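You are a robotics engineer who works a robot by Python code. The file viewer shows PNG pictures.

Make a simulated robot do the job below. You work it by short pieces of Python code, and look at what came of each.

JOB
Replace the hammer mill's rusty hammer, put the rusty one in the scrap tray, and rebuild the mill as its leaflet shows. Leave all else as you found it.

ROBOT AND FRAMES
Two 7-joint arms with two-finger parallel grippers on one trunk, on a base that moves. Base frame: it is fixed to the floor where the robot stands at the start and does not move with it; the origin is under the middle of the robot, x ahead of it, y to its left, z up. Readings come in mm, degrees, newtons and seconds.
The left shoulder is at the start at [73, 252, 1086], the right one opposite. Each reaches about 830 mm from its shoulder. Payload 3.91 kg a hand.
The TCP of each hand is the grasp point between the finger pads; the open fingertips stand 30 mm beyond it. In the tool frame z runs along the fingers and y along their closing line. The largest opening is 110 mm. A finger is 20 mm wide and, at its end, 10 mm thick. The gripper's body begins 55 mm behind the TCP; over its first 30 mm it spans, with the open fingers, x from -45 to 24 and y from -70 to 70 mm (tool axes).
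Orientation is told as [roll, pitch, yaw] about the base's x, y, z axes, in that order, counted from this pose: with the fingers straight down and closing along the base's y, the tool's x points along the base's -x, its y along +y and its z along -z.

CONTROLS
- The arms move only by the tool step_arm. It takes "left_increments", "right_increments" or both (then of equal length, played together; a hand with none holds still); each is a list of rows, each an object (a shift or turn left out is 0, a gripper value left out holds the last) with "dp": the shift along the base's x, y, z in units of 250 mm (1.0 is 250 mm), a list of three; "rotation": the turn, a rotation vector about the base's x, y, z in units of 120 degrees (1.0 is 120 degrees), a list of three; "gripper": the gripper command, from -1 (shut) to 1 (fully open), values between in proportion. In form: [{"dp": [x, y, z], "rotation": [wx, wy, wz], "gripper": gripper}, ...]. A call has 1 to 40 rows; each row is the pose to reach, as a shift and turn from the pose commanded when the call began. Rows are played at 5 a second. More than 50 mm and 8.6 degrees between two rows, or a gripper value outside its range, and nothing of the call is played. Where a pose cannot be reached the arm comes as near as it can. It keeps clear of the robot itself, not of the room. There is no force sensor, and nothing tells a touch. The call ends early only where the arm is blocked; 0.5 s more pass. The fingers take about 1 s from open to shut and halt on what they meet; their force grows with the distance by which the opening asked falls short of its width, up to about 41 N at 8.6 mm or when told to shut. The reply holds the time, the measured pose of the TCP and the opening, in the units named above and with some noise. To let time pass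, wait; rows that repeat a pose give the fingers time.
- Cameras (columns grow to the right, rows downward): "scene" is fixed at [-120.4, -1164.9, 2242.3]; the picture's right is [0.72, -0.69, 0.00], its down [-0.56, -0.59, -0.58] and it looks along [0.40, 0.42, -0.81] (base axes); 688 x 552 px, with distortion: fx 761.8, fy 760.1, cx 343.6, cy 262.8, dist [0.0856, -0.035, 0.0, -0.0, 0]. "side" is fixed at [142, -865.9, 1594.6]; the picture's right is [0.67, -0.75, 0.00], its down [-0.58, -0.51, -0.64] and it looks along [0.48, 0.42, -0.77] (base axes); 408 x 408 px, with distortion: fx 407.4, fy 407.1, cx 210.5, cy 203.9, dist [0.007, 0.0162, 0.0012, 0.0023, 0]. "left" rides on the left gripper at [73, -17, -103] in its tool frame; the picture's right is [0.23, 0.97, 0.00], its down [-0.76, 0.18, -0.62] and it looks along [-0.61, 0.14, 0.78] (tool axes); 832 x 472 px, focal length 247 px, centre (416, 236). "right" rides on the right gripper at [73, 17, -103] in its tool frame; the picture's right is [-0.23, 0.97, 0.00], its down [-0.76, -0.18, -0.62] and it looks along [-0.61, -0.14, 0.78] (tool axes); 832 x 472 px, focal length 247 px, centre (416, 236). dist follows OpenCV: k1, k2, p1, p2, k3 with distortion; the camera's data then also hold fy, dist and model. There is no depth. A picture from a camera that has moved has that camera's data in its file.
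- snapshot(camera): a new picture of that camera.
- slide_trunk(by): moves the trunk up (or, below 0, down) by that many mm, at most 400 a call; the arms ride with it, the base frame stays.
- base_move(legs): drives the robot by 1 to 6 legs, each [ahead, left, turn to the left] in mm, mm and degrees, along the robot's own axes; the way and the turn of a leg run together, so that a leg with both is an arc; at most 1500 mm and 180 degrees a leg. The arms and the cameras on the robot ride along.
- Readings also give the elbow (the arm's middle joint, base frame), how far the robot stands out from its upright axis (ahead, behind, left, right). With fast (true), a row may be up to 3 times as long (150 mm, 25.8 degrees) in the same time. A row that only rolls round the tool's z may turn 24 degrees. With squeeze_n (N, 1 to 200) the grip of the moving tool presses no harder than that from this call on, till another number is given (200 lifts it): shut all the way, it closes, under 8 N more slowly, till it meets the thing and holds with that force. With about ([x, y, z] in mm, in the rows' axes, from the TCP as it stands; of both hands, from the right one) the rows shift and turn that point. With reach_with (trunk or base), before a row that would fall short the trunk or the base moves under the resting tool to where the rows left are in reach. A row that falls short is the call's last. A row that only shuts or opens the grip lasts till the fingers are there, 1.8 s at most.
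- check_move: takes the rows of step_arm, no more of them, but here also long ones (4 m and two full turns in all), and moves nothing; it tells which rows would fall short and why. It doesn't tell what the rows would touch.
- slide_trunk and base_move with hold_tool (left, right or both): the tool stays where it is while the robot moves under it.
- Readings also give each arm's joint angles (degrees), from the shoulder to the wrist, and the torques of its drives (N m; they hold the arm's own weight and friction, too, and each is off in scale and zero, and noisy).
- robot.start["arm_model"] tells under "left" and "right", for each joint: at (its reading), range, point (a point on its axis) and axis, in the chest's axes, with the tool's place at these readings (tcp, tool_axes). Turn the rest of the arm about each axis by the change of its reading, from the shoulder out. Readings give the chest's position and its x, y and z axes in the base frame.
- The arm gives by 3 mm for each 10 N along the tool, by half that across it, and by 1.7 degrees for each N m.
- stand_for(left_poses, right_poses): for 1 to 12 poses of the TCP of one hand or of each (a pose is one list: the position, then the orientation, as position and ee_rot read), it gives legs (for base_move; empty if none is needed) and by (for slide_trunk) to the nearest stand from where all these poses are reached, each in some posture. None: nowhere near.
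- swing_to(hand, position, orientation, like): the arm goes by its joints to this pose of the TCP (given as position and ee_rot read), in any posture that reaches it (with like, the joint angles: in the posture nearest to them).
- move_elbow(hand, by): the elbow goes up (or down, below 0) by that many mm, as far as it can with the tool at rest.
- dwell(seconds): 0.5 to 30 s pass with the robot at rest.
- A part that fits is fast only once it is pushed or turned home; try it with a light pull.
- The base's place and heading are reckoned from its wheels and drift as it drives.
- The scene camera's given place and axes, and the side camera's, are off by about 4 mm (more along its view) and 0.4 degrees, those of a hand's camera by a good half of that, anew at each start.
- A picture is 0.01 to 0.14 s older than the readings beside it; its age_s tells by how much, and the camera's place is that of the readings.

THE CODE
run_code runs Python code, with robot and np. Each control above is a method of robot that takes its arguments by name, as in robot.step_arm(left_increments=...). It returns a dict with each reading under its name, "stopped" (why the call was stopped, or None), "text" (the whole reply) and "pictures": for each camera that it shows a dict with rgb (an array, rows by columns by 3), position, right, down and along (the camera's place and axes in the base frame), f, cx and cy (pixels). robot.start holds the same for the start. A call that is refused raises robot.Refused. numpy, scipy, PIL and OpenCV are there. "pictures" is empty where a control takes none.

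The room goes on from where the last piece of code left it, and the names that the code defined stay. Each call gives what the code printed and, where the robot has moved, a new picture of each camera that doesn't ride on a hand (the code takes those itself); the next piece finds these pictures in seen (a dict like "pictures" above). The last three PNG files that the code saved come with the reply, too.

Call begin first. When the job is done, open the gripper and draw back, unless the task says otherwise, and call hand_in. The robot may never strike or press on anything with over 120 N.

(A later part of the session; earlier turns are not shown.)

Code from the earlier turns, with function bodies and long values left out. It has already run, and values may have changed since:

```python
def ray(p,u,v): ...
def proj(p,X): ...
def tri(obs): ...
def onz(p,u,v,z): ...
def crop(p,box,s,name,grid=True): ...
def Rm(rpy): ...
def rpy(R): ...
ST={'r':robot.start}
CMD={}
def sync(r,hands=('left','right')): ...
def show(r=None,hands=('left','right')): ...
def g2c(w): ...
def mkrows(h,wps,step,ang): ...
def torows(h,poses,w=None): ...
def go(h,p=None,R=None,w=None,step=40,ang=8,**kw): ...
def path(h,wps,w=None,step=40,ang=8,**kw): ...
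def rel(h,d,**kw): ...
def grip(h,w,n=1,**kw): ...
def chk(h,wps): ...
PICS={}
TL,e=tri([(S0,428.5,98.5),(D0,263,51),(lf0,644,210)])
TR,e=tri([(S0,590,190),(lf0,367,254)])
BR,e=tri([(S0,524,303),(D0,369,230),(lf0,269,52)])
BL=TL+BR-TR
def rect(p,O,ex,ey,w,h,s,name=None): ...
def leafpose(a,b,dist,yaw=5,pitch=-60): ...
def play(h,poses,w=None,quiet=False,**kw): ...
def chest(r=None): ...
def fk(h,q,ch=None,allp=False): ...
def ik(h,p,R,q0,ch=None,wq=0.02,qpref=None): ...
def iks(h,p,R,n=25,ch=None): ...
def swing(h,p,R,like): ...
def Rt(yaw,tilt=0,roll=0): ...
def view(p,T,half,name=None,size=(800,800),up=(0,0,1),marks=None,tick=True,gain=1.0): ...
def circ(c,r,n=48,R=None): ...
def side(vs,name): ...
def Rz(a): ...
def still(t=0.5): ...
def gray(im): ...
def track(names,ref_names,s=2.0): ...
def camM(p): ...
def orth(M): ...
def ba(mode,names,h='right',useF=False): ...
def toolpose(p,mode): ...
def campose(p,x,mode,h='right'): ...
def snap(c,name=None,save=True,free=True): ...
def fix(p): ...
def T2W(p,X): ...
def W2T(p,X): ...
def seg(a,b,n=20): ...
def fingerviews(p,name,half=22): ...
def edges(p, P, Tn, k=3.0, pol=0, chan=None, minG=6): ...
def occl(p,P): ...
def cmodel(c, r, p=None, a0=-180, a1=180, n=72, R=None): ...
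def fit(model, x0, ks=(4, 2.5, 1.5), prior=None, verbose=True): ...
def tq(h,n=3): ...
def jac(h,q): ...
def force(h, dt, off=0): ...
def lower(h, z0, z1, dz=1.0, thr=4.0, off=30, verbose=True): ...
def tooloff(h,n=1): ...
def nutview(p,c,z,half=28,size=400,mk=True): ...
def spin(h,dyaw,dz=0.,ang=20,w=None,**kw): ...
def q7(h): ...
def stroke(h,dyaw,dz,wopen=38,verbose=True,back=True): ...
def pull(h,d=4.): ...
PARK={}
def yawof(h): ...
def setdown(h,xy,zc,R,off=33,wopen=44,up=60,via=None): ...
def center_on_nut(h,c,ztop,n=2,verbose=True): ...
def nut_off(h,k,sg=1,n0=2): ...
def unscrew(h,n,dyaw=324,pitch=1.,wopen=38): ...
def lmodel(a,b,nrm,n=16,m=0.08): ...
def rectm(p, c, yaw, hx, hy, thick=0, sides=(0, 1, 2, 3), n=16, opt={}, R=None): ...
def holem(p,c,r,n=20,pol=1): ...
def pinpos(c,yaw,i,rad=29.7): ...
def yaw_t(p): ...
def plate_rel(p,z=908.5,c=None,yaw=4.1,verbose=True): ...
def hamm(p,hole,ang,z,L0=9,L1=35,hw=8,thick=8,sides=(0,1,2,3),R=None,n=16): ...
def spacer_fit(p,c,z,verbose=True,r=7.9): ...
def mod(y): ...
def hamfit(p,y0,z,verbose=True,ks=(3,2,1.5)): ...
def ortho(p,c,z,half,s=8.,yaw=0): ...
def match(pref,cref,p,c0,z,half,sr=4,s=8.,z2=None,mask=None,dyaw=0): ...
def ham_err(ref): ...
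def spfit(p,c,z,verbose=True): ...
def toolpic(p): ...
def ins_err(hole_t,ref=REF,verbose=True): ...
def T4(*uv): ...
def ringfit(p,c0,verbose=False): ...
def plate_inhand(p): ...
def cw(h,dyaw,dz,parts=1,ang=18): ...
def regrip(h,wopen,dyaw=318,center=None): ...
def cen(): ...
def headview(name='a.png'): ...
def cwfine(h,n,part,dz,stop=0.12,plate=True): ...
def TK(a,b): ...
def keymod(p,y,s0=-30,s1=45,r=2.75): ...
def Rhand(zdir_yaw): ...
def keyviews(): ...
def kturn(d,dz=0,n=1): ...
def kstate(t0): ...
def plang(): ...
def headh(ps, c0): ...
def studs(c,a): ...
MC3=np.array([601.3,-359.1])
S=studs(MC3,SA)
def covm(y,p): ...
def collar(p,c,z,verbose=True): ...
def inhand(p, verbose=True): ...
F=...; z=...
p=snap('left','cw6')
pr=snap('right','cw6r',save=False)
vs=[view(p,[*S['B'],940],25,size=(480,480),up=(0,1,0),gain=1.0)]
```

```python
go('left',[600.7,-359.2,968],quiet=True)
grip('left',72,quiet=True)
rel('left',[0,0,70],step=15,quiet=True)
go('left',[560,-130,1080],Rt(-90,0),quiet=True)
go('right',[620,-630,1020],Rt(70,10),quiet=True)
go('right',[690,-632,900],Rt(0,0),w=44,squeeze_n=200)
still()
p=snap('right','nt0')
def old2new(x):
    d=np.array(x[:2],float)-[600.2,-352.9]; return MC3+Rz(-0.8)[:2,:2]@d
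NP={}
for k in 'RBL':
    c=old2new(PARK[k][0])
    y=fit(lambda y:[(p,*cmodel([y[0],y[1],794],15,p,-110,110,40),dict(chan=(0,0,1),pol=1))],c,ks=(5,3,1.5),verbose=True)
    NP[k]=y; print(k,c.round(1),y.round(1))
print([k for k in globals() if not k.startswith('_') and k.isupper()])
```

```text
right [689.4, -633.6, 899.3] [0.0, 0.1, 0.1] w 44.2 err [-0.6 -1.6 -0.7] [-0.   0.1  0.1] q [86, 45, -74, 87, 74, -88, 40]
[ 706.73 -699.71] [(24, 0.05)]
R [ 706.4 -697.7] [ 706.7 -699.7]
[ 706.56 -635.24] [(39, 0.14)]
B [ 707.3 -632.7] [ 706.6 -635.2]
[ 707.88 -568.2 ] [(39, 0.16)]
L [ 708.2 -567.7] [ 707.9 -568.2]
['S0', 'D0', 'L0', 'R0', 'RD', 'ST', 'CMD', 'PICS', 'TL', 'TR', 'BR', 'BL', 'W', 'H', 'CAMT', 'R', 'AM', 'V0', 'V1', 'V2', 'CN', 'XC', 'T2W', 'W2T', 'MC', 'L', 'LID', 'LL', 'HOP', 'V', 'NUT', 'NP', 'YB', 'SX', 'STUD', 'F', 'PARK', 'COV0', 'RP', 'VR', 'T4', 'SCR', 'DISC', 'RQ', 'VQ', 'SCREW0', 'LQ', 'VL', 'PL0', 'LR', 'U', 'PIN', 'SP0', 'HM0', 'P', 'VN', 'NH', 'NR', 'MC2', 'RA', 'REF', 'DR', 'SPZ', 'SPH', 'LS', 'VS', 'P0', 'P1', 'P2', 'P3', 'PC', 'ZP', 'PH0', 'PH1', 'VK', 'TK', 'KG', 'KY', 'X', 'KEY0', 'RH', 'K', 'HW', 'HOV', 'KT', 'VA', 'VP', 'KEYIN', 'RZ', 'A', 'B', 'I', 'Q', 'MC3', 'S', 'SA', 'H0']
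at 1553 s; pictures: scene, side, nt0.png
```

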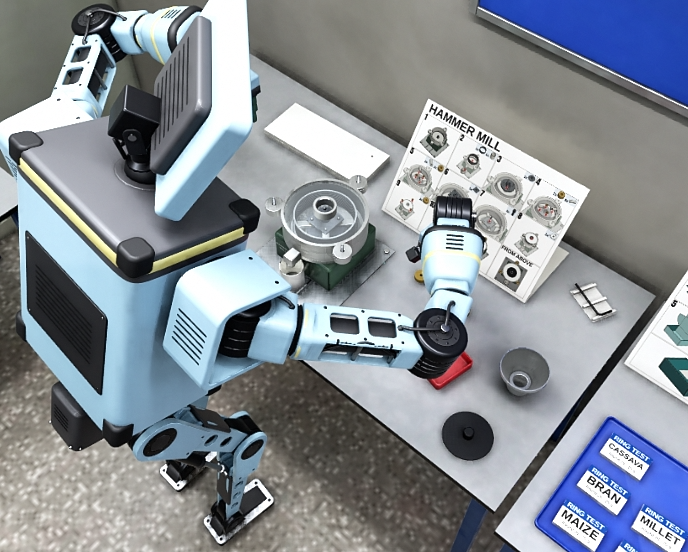

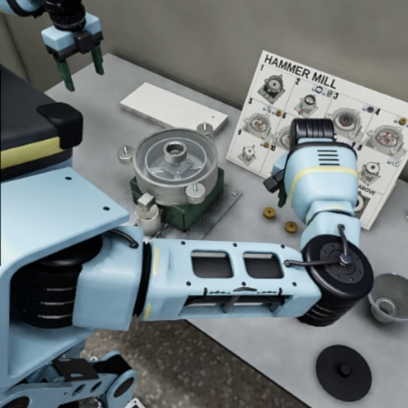

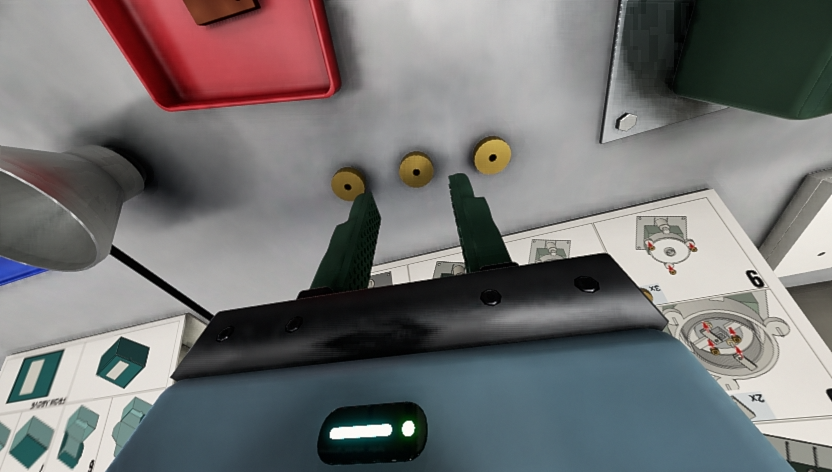

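```python
print(TL,TR,BR,BL)
def picknut(k):
    c=NP[k]
    go('right',[c[0],c[1],880],Rt(0,0),w=44,squeeze_n=200,quiet=True)
    go('right',[c[0],c[1],825],step=15,quiet=True)
    go('right',[c[0],c[1],813.2],step=4,quiet=True)
    center_on_nut('right',c,794,n=3)
    grip('right',33,quiet=True); grip('right',0); 
    rel('right',[0,0,10],step=4,quiet=True); rel('right',[0,0,60],step=20,quiet=True); still()
    p=snap('right','nh_'+k)
    return p
def nutinhand(p,verbose=True):
    q=toolpic(p); Rw=Rt(0,0)
    q['position']=Rw@q['position']
    for k in('right','down','along'): q[k]=Rw@q[k]
    q['Rt']=Rw
    y=fit(lambda y:[(q,*cmodel([y[0],y[1],y[2]],15,q,-60,60,30),dict(chan=(-1,0,1),pol=1)),(q,*cmodel([y[0],y[1],y[2]],y[3],q,-180,180,20),dict(pol=1))],[0,0,-19,3.2],ks=(3,2,1.5),verbose=verbose,prior=[.001,.001,.01,.3])
    return y,q
p=picknut('R')
y,q=nutinhand(p)
side([view(q,[0,0,-22],25,size=(600,600),marks=[circ(y[:3],15),circ(y[:3],y[3])])],'st.png')
```

```text
[ 935.2 -337.1 1048.2] [ 971.  -755.3 1044.2] [ 822.1 -766.7  792.1] [ 786.3 -348.5  796.1]
nut at [ 707.2 -699.7] rel tool [1.8 2.2] tz-cmd -2.1
nut at [ 707.8 -699.9] rel tool [-0.8  0.7] tz-cmd -1.5
nut at [ 708.4 -699. ] rel tool [ 0.7 -0.1] tz-cmd -0.8
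right [708.0, -698.1, 812.4] [0.0, 0.0, -0.4] w 28.5 err [-0.1 -0.7 -0.8] [ 0.   0.  -0.4] q [79, 44, -75, 71, 72, -77, 26]
[  3.37  -0.95 -22.89   3.38] [(20, 0.09), (18, 0.06)]
at 1563 s; pictures: scene, side, nh_R.png, st.png
```

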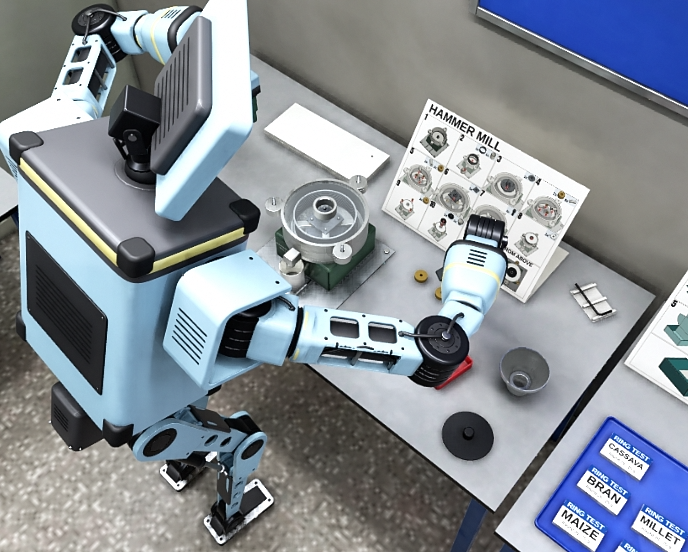

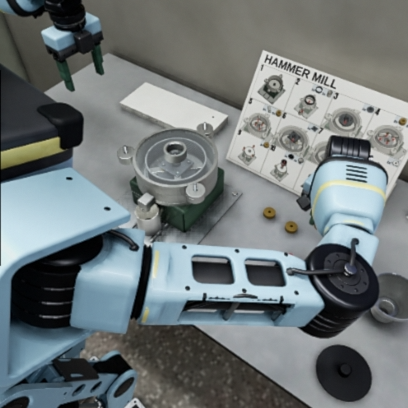

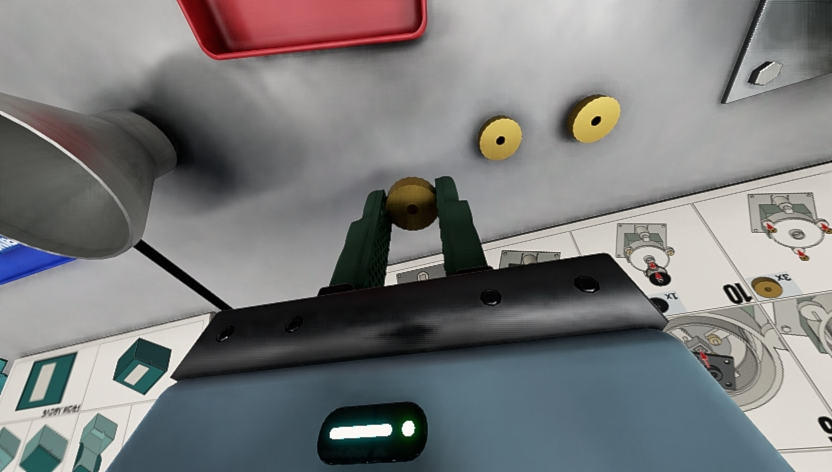

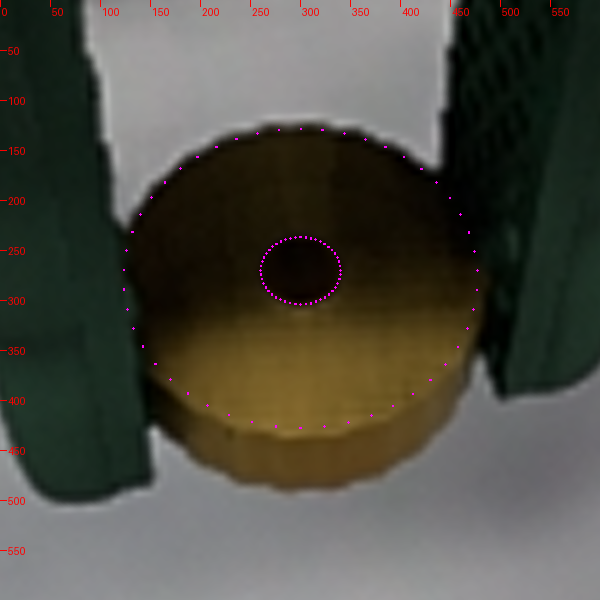

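```python
go('left',[560,-170,1050],Rt(-90,30),w=110,quiet=True)
go('left',[560,-215,1010],Rt(-90,55),quiet=True)
path('right',[([680,-640,1040],Rt(0,0)),([S['R'][0]-.7,S['R'][1]+.3,1040],Rt(0,0))],step=30)
still()
p=snap('right','nR0'); pl=snap('left','nR0l',save=False)
def studm(p,c,z0=938,z1=953,r=3.0,n=10):
    d=np.array([c[0],c[1],0])-p['position']*[1,1,0]; d/=np.linalg.norm(d); s=np.array([-d[1],d[0],0]); out=[]
    zs=np.linspace(z0,z1,n)
    P=np.vstack([np.c_[np.full(n,c[0]),np.full(n,c[1]),zs]+sg*r*s for sg in(1,-1)])
    N=np.vstack([np.tile(sg*s,(n,1)) for sg in(1,-1)]); T=np.tile([0,0,1.],(2*n,1))
    return (p,P,(N,T),dict())
s=S['R']
mk=[circ([*s,955],3),circ([*s,935.3],3),circ([*s,935.3],20.9)]
side([view(p,[*s,945],28,size=(700,700),marks=mk),view(pl,[*s,970],50,size=(700,700),marks=mk)],'st.png')
```

```text
right [550.6, -466.7, 1040.4] [0.0, 0.0, -0.4] w 28.4 err [-1.2 -2.7  0.4] [ 0.   0.  -0.4] q [102, 36, -77, 120, 90, -101, 83]
at 1569 s; pictures: scene, side, nR0.png, st.png
```

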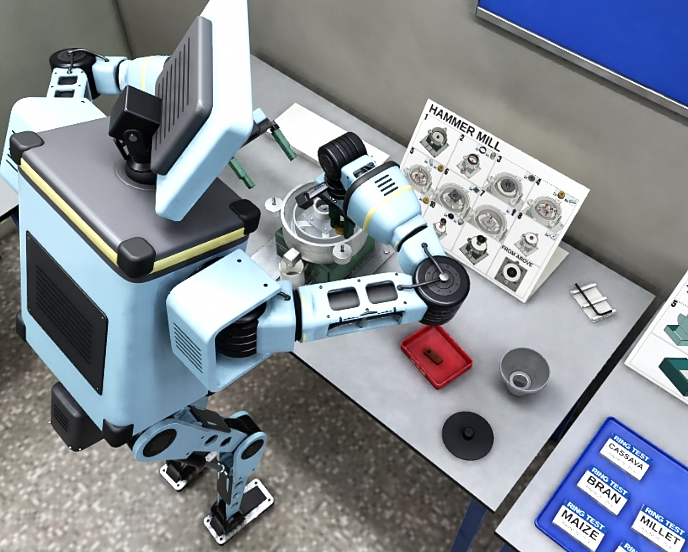

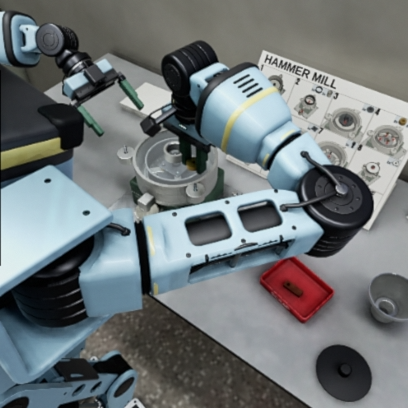

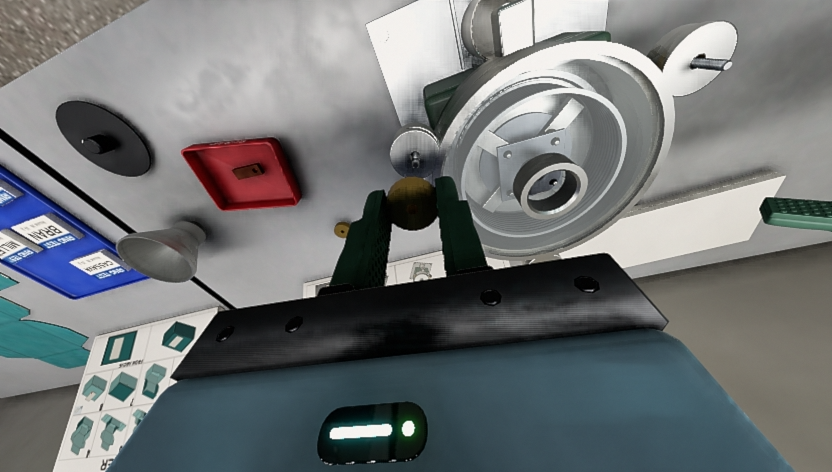

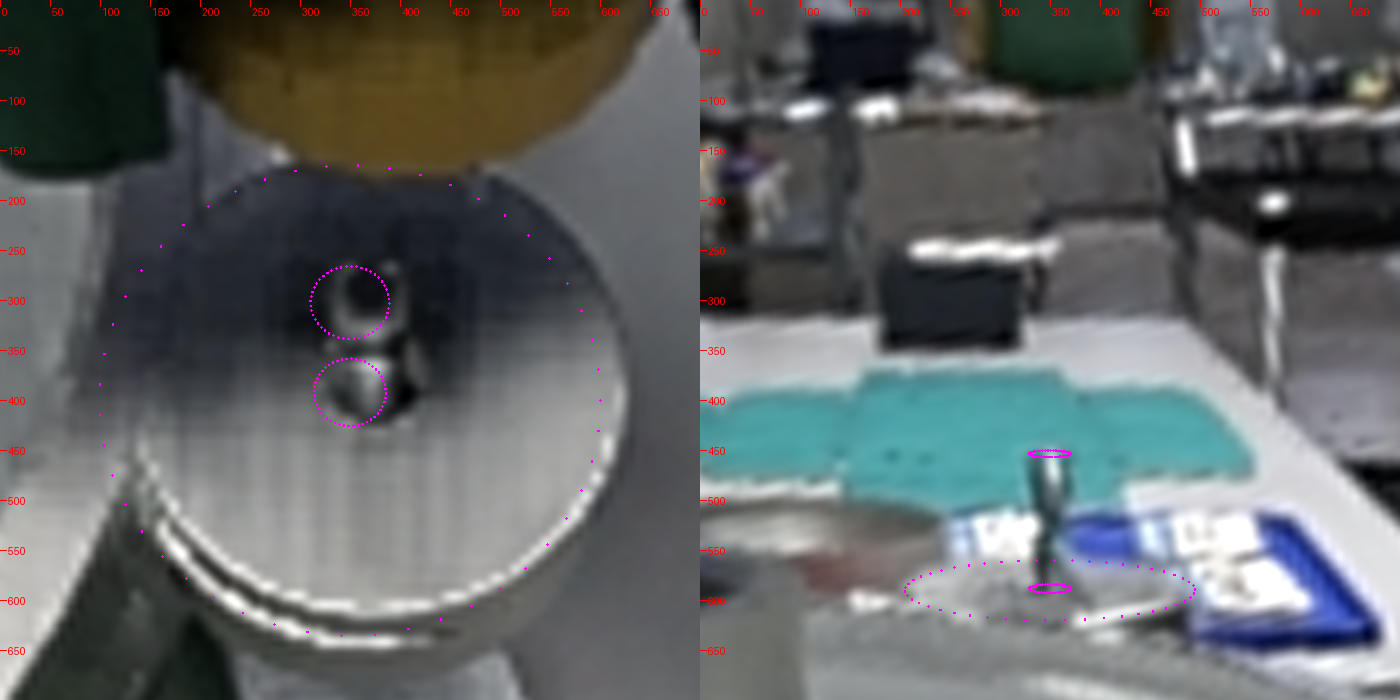

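```python
def studrel(p,s,verbose=True):
    y=fit(lambda y:[studm(p,y),(p,*cmodel([y[0],y[1],955],3,p,-90,90,12),dict())],s,ks=(3,2,1.5),verbose=verbose)
    return y
def earfit(p,s,a=(-130,130),verbose=True):
    return fit(lambda y:[(p,*cmodel([y[0],y[1],935.0],20.9,p,a[0],a[1],60),dict())],s,ks=(3,2,1.5),verbose=verbose)
p=PICS['nR0']; print(p['t']); studrel(p,S['R']+[0,-1.5]); earfit(p,S['R']+[0,-2])
go('right',[551.9,-463.6,1005],step=12,quiet=True)
go('right',[551.9,-463.6,993],step=4); still()
p=snap('right','nR1'); pl=snap('left','nR1l',save=False); print(p['t'])
s=S['R']; n=T2W(p,[[-0.7,-0.3,18.5]])[0]; print('nut',n)
mk=[circ([*s,955],3),circ([*s,935.3],3),circ([*s,935.3],20.9)]
mk2=[circ([n[0],n[1],935.3],20.9),circ([n[0],n[1],927],20.9)]
side([view(p,[*s,945],28,size=(700,700),marks=mk2),view(pl,[*s,960],30,size=(700,700),marks=mk)],'st.png')
```

```text
[ 550.96445498 -466.90818464 1038.88051045]
[ 551.85 -465.44] [(11, 0.23), (12, 0.18)]
[ 553.86 -466.87] [(44, 0.12)]
right [550.6, -466.9, 990.7] [0.0, 0.0, -0.3] w 28.4 err [-1.3 -3.3 -2.3] [ 0.   0.  -0.3] q [97, 36, -80, 120, 83, -97, 82]
[ 550.71736654 -466.58000963  991.37998111]
nut [ 551.41021596 -466.88491149  972.87979207]
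at 1572 s; pictures: scene, side, nR1.png, st.png
```

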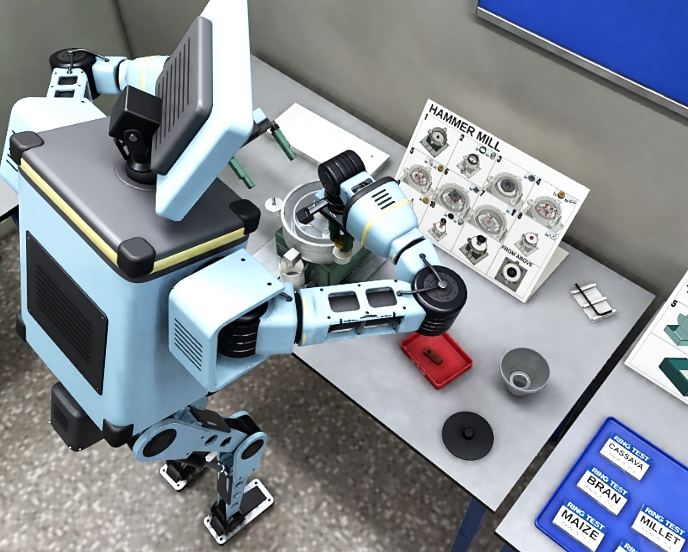

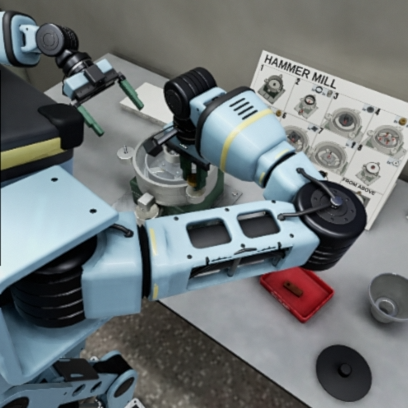

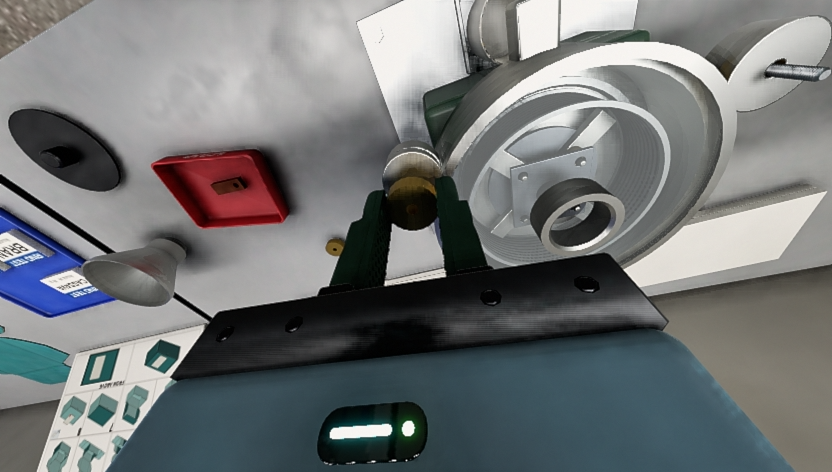

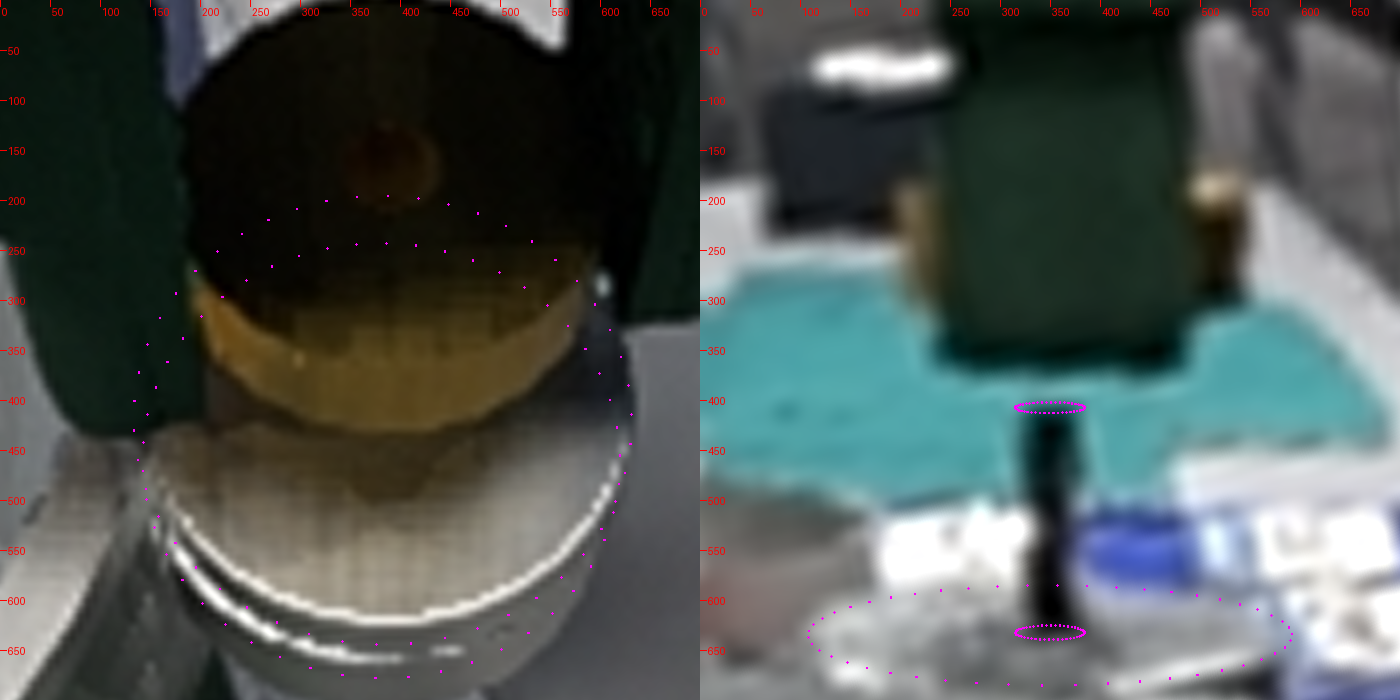

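```python
rel('right',[1.6,0.7,0],quiet=True); still()
def lookR(name,s,h='right',nin=(-0.7,-0.3,18.5)):
    p=snap('right',name,save=False); pl=snap('left',name+'l',save=False)
    n=T2W(p,[nin])[0]; print('t',p['t'].round(1),'nut',n.round(1),'cmd',CMD[h][0].round(1))
    mk=[circ([*s,955],3),circ([*s,935.3],3),circ([*s,935.3],20.9)]
    mk2=[circ([n[0],n[1],935.3],20.9),circ([n[0],n[1],927],20.9)]
    side([view(p,[*s,945],28,size=(700,700),marks=mk2),view(pl,[*s,955],30,size=(700,700))],'st.png')
    return p,pl
lookR('nR2',S['R']);
```

```text
t [ 551.8 -465.   991.3] nut [ 552.5 -465.3  972.8] cmd [ 553.5 -462.9  993. ]
at 1573 s; pictures: scene, side, st.png
```

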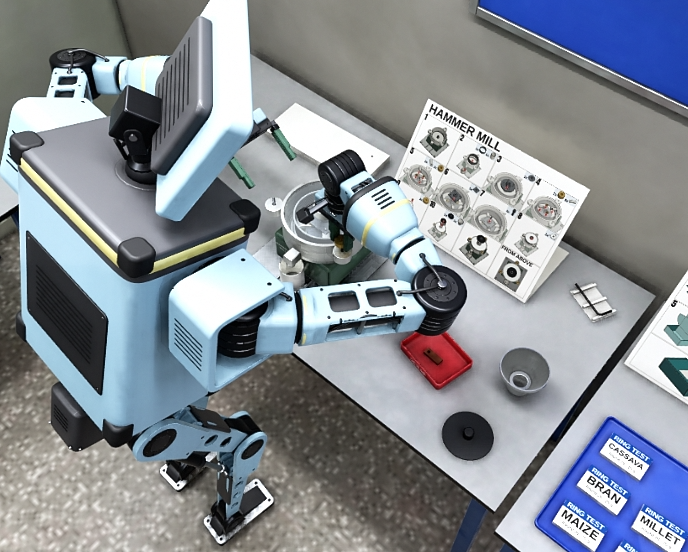

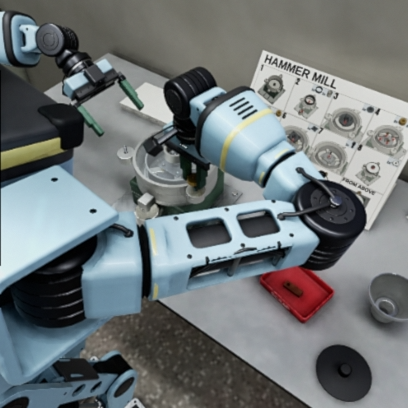

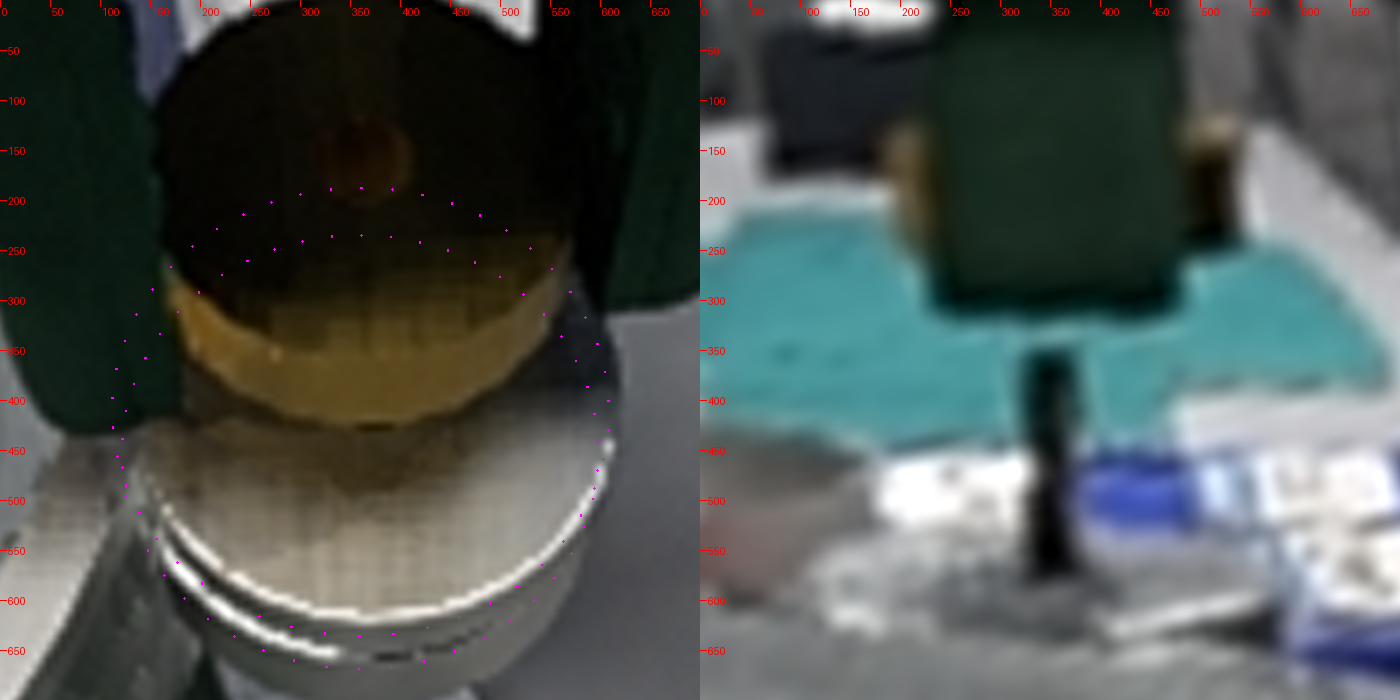

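```python
rel('right',[0.8,-0.2,0],quiet=True)
z,F=lower('right',992,972,dz=1.0,thr=3.5,off=33)
lookR('nR3',S['R']);
```

```text
(991.0, 989.2, [-0.3, -0.1, 0.4])
(990.0, 989.6, [-0.1, -0.1, 0.2])
(989.0, 989.6, [-0.1, 0.1, -0.1])
(988.0, 987.2, [-0.1, -0.1, 0.1])
(987.0, 985.4, [-0.4, -0.5, 0.5])
(986.0, 985.2, [-1.2, -2.1, 0.7])
(985.0, 985.0, [-0.4, -0.5, 0.3])
(984.0, 983.4, [-1.3, -1.9, 0.9])
(983.0, 981.6, [-0.6, -0.6, 1.1])
(982.0, 981.5, [-0.2, -0.1, 0.2])
(981.0, 980.5, [-0.2, -0.1, 0.6])
(980.0, 978.2, [-0.2, -0.1, 0.5])
(979.0, 977.8, [-0.2, -0.1, 0.3])
(978.0, 977.6, [-0.2, 0.0, 0.5])
(977.0, 976.2, [-2.0, -1.3, 0.9])
(976.0, 974.3, [-2.0, -1.8, 1.4])
(975.0, 973.2, [-0.3, -0.2, 0.1])
(974.0, 973.3, [-0.5, -0.5, 0.2])
(973.0, 971.7, [-2.2, -2.0, 0.6])
(972, 971.7, [-2.2, -2.3, 3.6])
t [ 552.9 -466.3  971.1] nut [ 553.5 -466.6  952.6] cmd [ 554.3 -463.1  972. ]
at 1594 s; pictures: scene, side, st.png
```

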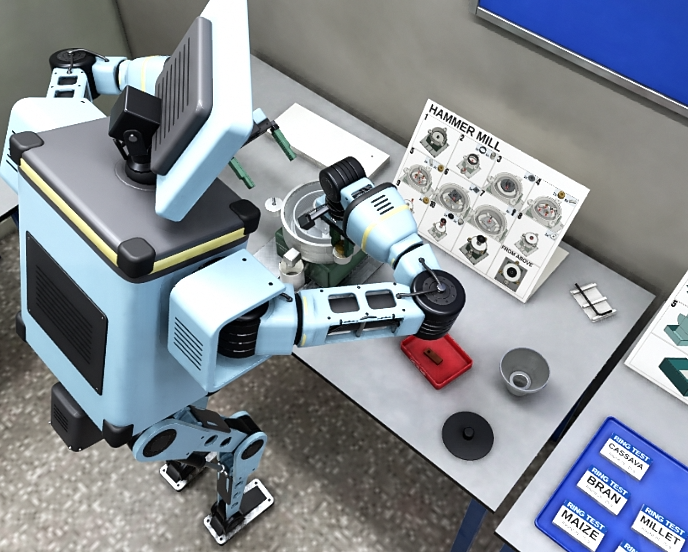

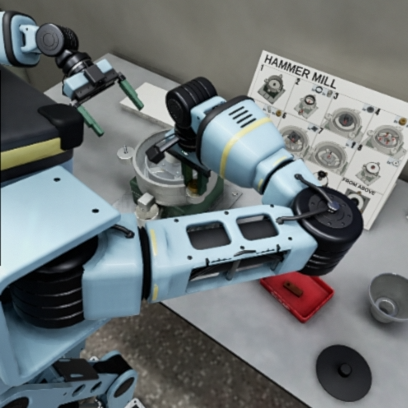

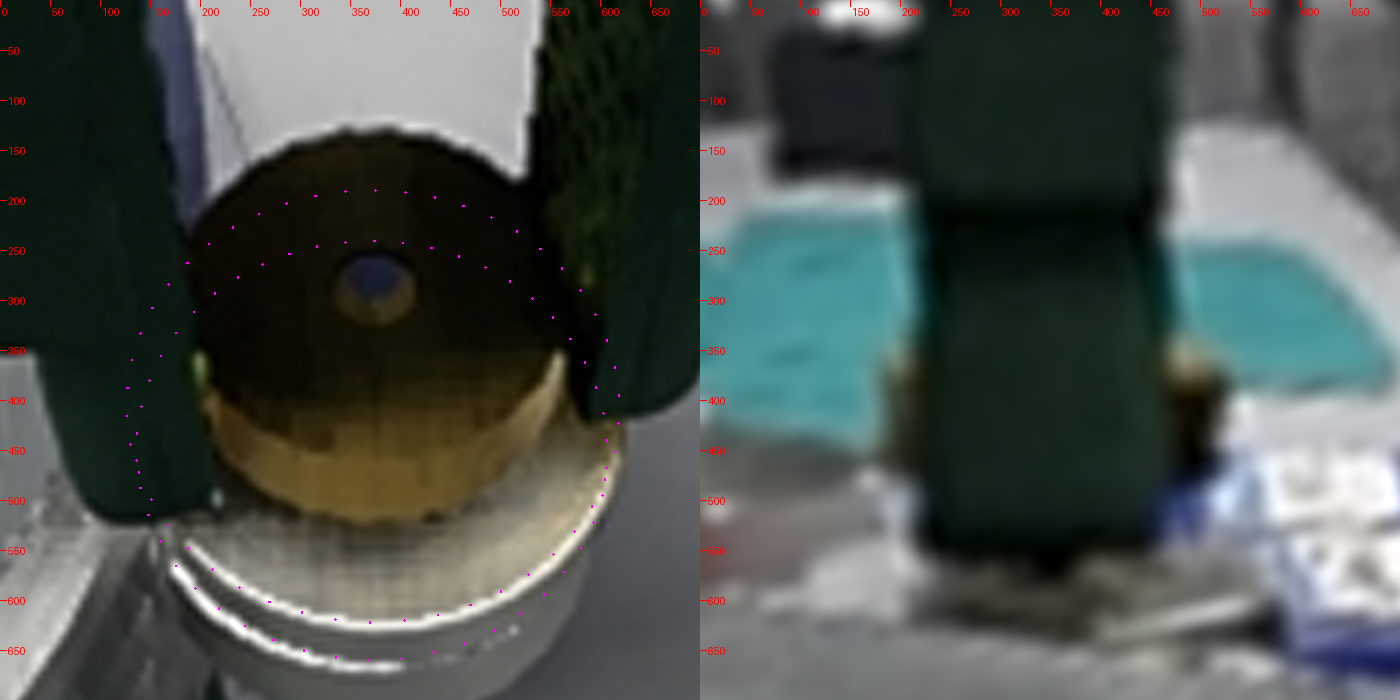

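```python
rel('right',[-0.4,-0.4,0],quiet=True)
print(q7('right'))
print(cw('right',160-q7('right'),-0.3,parts=2))
regrip('right',38,318)
print(q7('right'),ST['r']['right_width'])
print(cw('right',318,-0.9,parts=4))
print('pull',pull('right',4)); rel('right',[0,0,-4],step=2,quiet=True)
print(CMD['right'][0])
```

```text
81.7
[(0.0, np.float64(0.2), 971.6, 28.4), (-0.01, np.float64(0.1), 971.4, 28.4)]
-157.3 28.7
[(0.0, np.float64(-0.1), 969.4, 28.7), (0.03, np.float64(-0.2), 969.3, 28.7), (0.0, np.float64(-0.2), 969.1, 28.7), (0.03, np.float64(-0.2), 969.2, 28.7)]
pull (0.1, np.float64(-6.6))
[ 553.9 -463.5  970.8]
at 1609 s; pictures: scene, side
```

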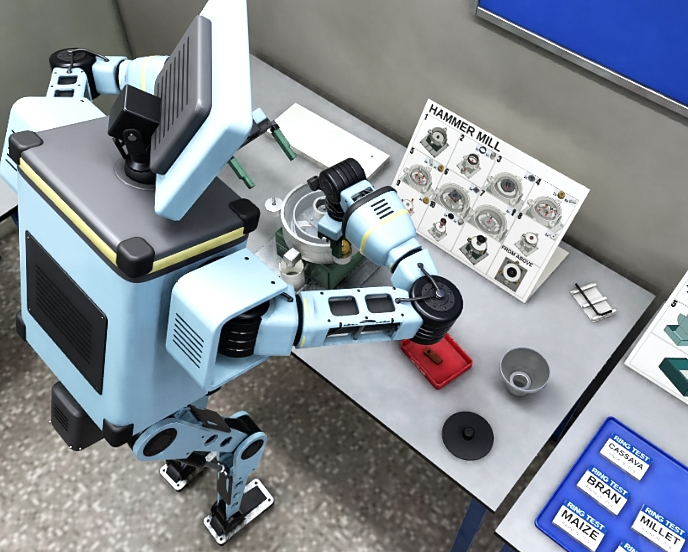

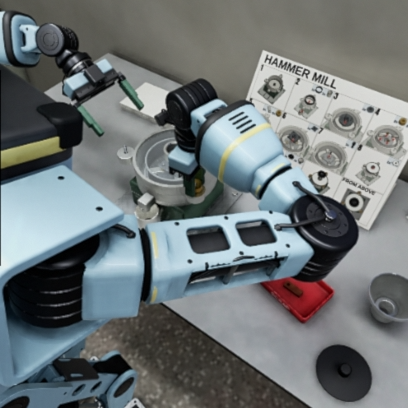

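```python
def rundown(h,zreset,nmax,part=40,stop=0.12,tot=0):
    for s_ in range(nmax):
        if q7(h)>140:
            grip(h,38,quiet=True)
            spin(h,q7(h)+158,zreset-CMD[h][0][2],ang=23.5,quiet=True)
            grip(h,0,quiet=True)
        log=[]
        while q7(h)<150:
            d=min(part,160-q7(h))
            o=cw(h,d,-d/360,1,ang=14)[0]; tot+=d; log.append((round(tot),float(o[0]),float(o[1])))
            if o[0]>stop:
                print(log); print('torque',o,'q7',q7(h)); return tot,True
        print(log,o[2:],)
    return tot,False
TOT,done=rundown('right',971.8,5,tot=396)
print(TOT,done,CMD['right'][0])
lookR('nR4',S['R']);
```

```text
[(436, 0.04, 0.2), (476, -0.02, -0.1), (516, -0.08, 0.0), (556, -0.01, -0.1), (596, -0.03, -0.2), (636, -0.03, -0.2), (676, -0.05, -0.1), (713, -0.01, -0.4)] (969.9, 28.8)
[(753, 0.02, -0.2), (793, -0.01, -0.2), (833, -0.02, -0.1), (873, -0.02, -0.1), (913, 0.0, 0.0), (953, 0.01, -0.2), (993, -0.01, 0.3), (1031, 0.01, -0.1)] (970.6, 28.2)
[(1071, -0.01, -0.3), (1111, 0.02, 0.1), (1151, 0.0, 0.1), (1191, -0.02, 0.1), (1231, -0.01, 0.1), (1271, 0.02, -0.3), (1311, 0.03, 0.2), (1349, -0.04, -0.2)] (969.5, 29.1)
[(1389, 0.01, 0.1), (1429, 0.07, -0.1), (1469, 0.21, 0.4)]
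torque (0.21, np.float64(0.4), 970.4, 28.3) q7 -37.2
1469.3999999999999 True [ 553.9        -463.5         971.46666667]
t [ 553.3 -465.9  970.4] nut [ 553.2 -465.2  951.9] cmd [ 553.9 -463.5  971.5]
at 1656 s; pictures: scene, side, st.png
```

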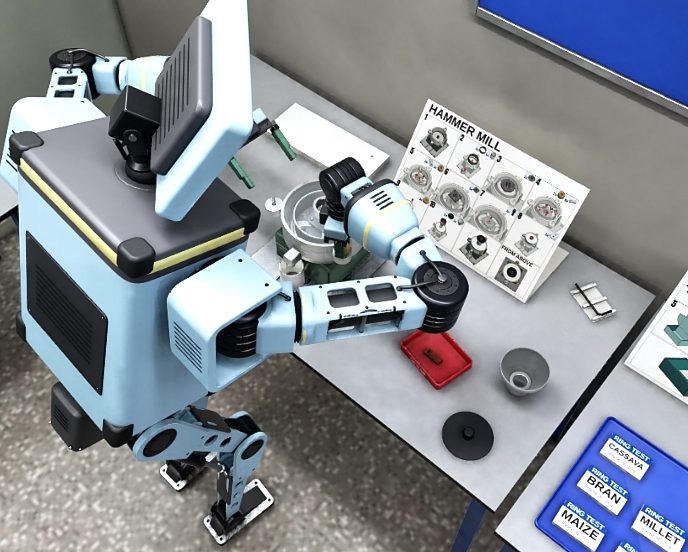

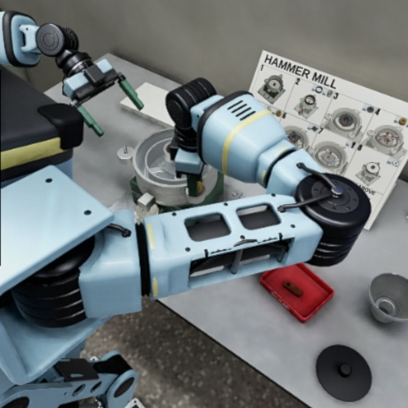

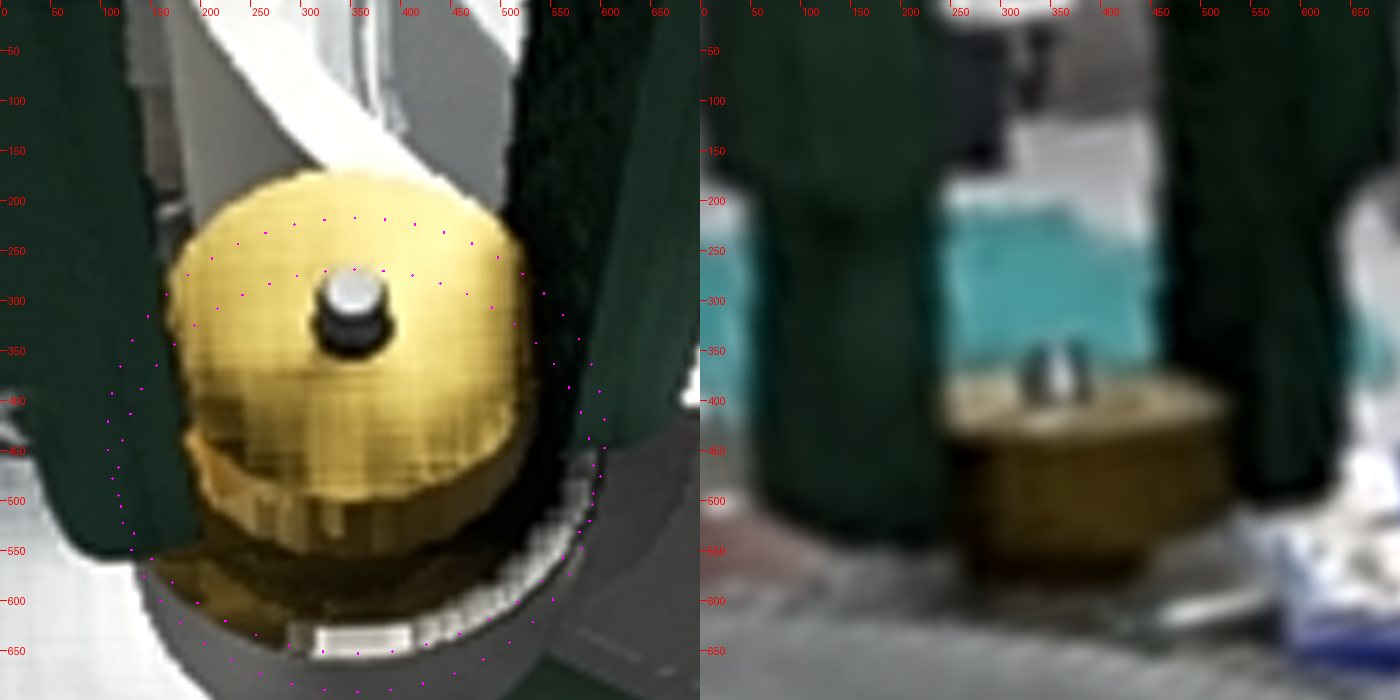

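```python
def tighten(h,n,part=10,stop=0.55):
    log=[]
    for i in range(n):
        if q7(h)+part>162:
            grip(h,38,quiet=True); spin(h,200,0,ang=23.5,quiet=True); grip(h,0,quiet=True)
        o=cw(h,part,0,1,ang=10)[0]; log.append((round(q7(h)),float(o[0]),float(o[1]),o[3]))
        if o[0]>stop: break
    print(log); return log
pa=snap('right','ta',save=False)
log=tighten('right',12)
pb=snap('right','tb',save=False)
side([view(toolpic(pa),[0,0,22],22,size=(600,600),up=(0,0,-1)),view(toolpic(pb),[0,0,22],22,size=(600,600),up=(0,0,-1))],'st.png')
```

```text
[(-27, 0.24, 0.2, 28.3), (-17, 0.28, 0.4, 28.3), (-7, 0.33, 0.5, 28.3), (2, 0.34, 0.6, 28.3), (12, 0.4, 0.4, 28.3), (22, 0.39, 0.8, 28.3), (32, 0.44, 0.9, 28.3), (42, 0.51, 0.8, 28.3), (52, 0.24, 0.6, 28.7), (62, 0.21, 0.5, 28.7), (72, 0.28, 0.4, 28.2), (82, 0.56, 0.8, 28.3)]
at 1663 s; pictures: scene, side, st.png
```

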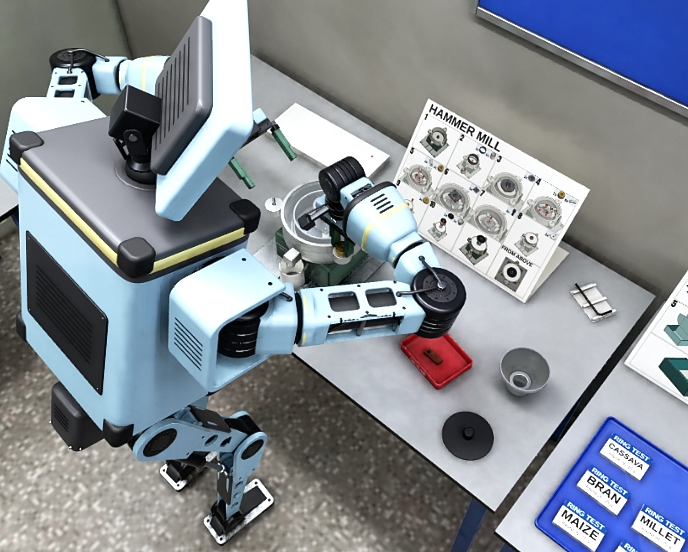

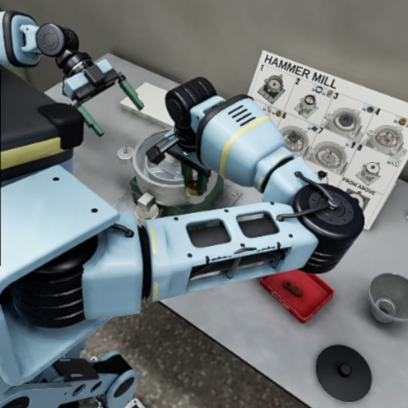

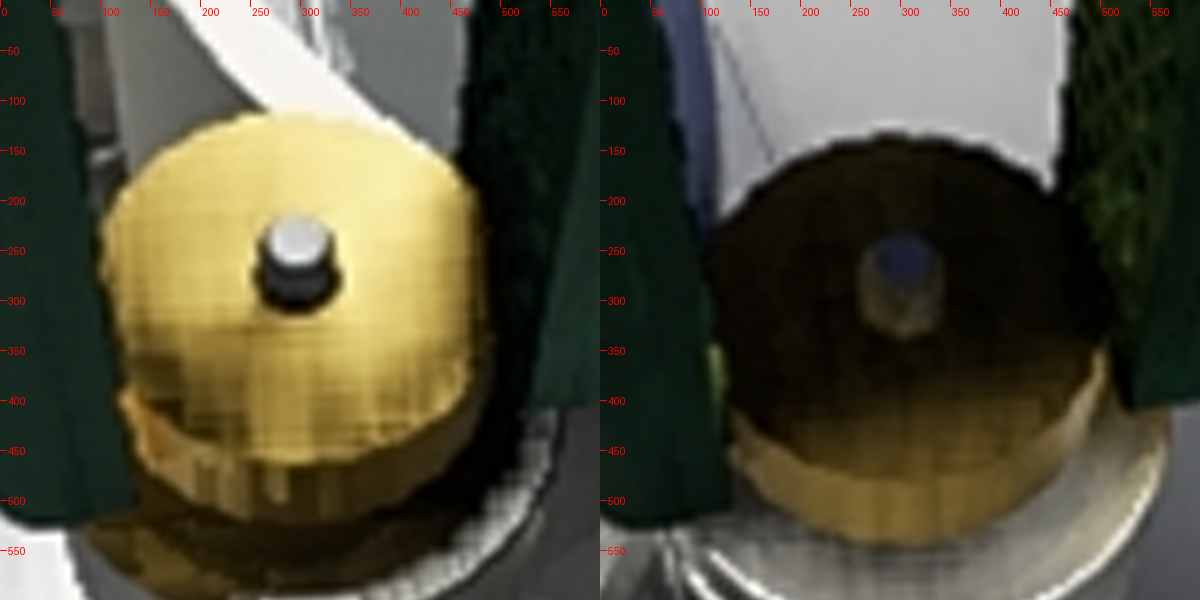

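```python
grip('right',44,quiet=True)
rel('right',[0,0,70],step=15,quiet=True)
go('right',[680,-630,1030],Rt(0,0),quiet=True)
p=picknut('B')
def nutinhand(p,z=-18.5,verbose=True):
    q=toolpic(p); Rw=Rt(0,0)
    q['position']=Rw@q['position']
    for k in('right','down','along'): q[k]=Rw@q[k]
    q['Rt']=Rw
    y=fit(lambda y:[(q,*cmodel([y[0],y[1],z],15.3,q,-60,60,30),dict(chan=(-1,0,1),pol=1)),(q,*cmodel([y[0],y[1],z],y[2],q,-180,180,20),dict(pol=1))],[0,0,3.2],ks=(3,2,1.5),verbose=verbose,prior=[.001,.001,.3])
    return y,q
nutinhand(PICS['nh_R']); y,q=nutinhand(p); NIN=(-y[0],y[1],18.5)
s=S['B']
path('right',[([690,-600,1040],Rt(0,0)),([s[0],s[1],1040],Rt(0,0))],step=30)
still()
p=snap('right','nB0'); print(p['t']); yb=studrel(p,s+[0,-1.5]); earfit(p,s+[0,-1.5])
pl=snap('left','nB0l',save=False)
mk=[circ([*s,955],3),circ([*s,935.3],3),circ([*s,935.3],20.9)]
side([view(p,[*s,945],28,size=(700,700),marks=mk),view(pl,[*s,970],50,size=(700,700),marks=mk)],'st.png')
```

```text
nut at [ 706.6 -635. ] rel tool [0.2 2.4] tz-cmd -0.7
nut at [ 706.7 -635. ] rel tool [0.1 0.6] tz-cmd -1.2
nut at [ 706.7 -635. ] rel tool [0.1 0.7] tz-cmd -1.2
right [707.3, -634.2, 812.5] [0.2, 0.1, 0.0] w 28.8 err [ 0.4 -2.  -0.7] [ 0.2  0.1 -0. ] q [85, 40, -84, 74, 74, -75, 36]
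[-0.18 -0.29  2.69] [(21, 0.21), (12, 0.23)]
[-0.58 -0.07  2.5 ] [(19, 0.07), (12, 0.31)]
right [718.3, -350.5, 1038.8] [0.1, 0.1, 0.0] w 28.8 err [ 1.5 -1.7 -1.2] [ 0.1  0.1 -0. ] q [106, 6, -79, 66, 83, -98, 59]
[ 717.94951066 -351.42111092 1039.47417326]
[ 717.36 -349.45] [(18, 0.26), (10, 0.47)]
[ 717.71 -350.24] [(58, 0.24)]
at 1681 s; pictures: scene, side, nh_B.png, nB0.png, st.png
```

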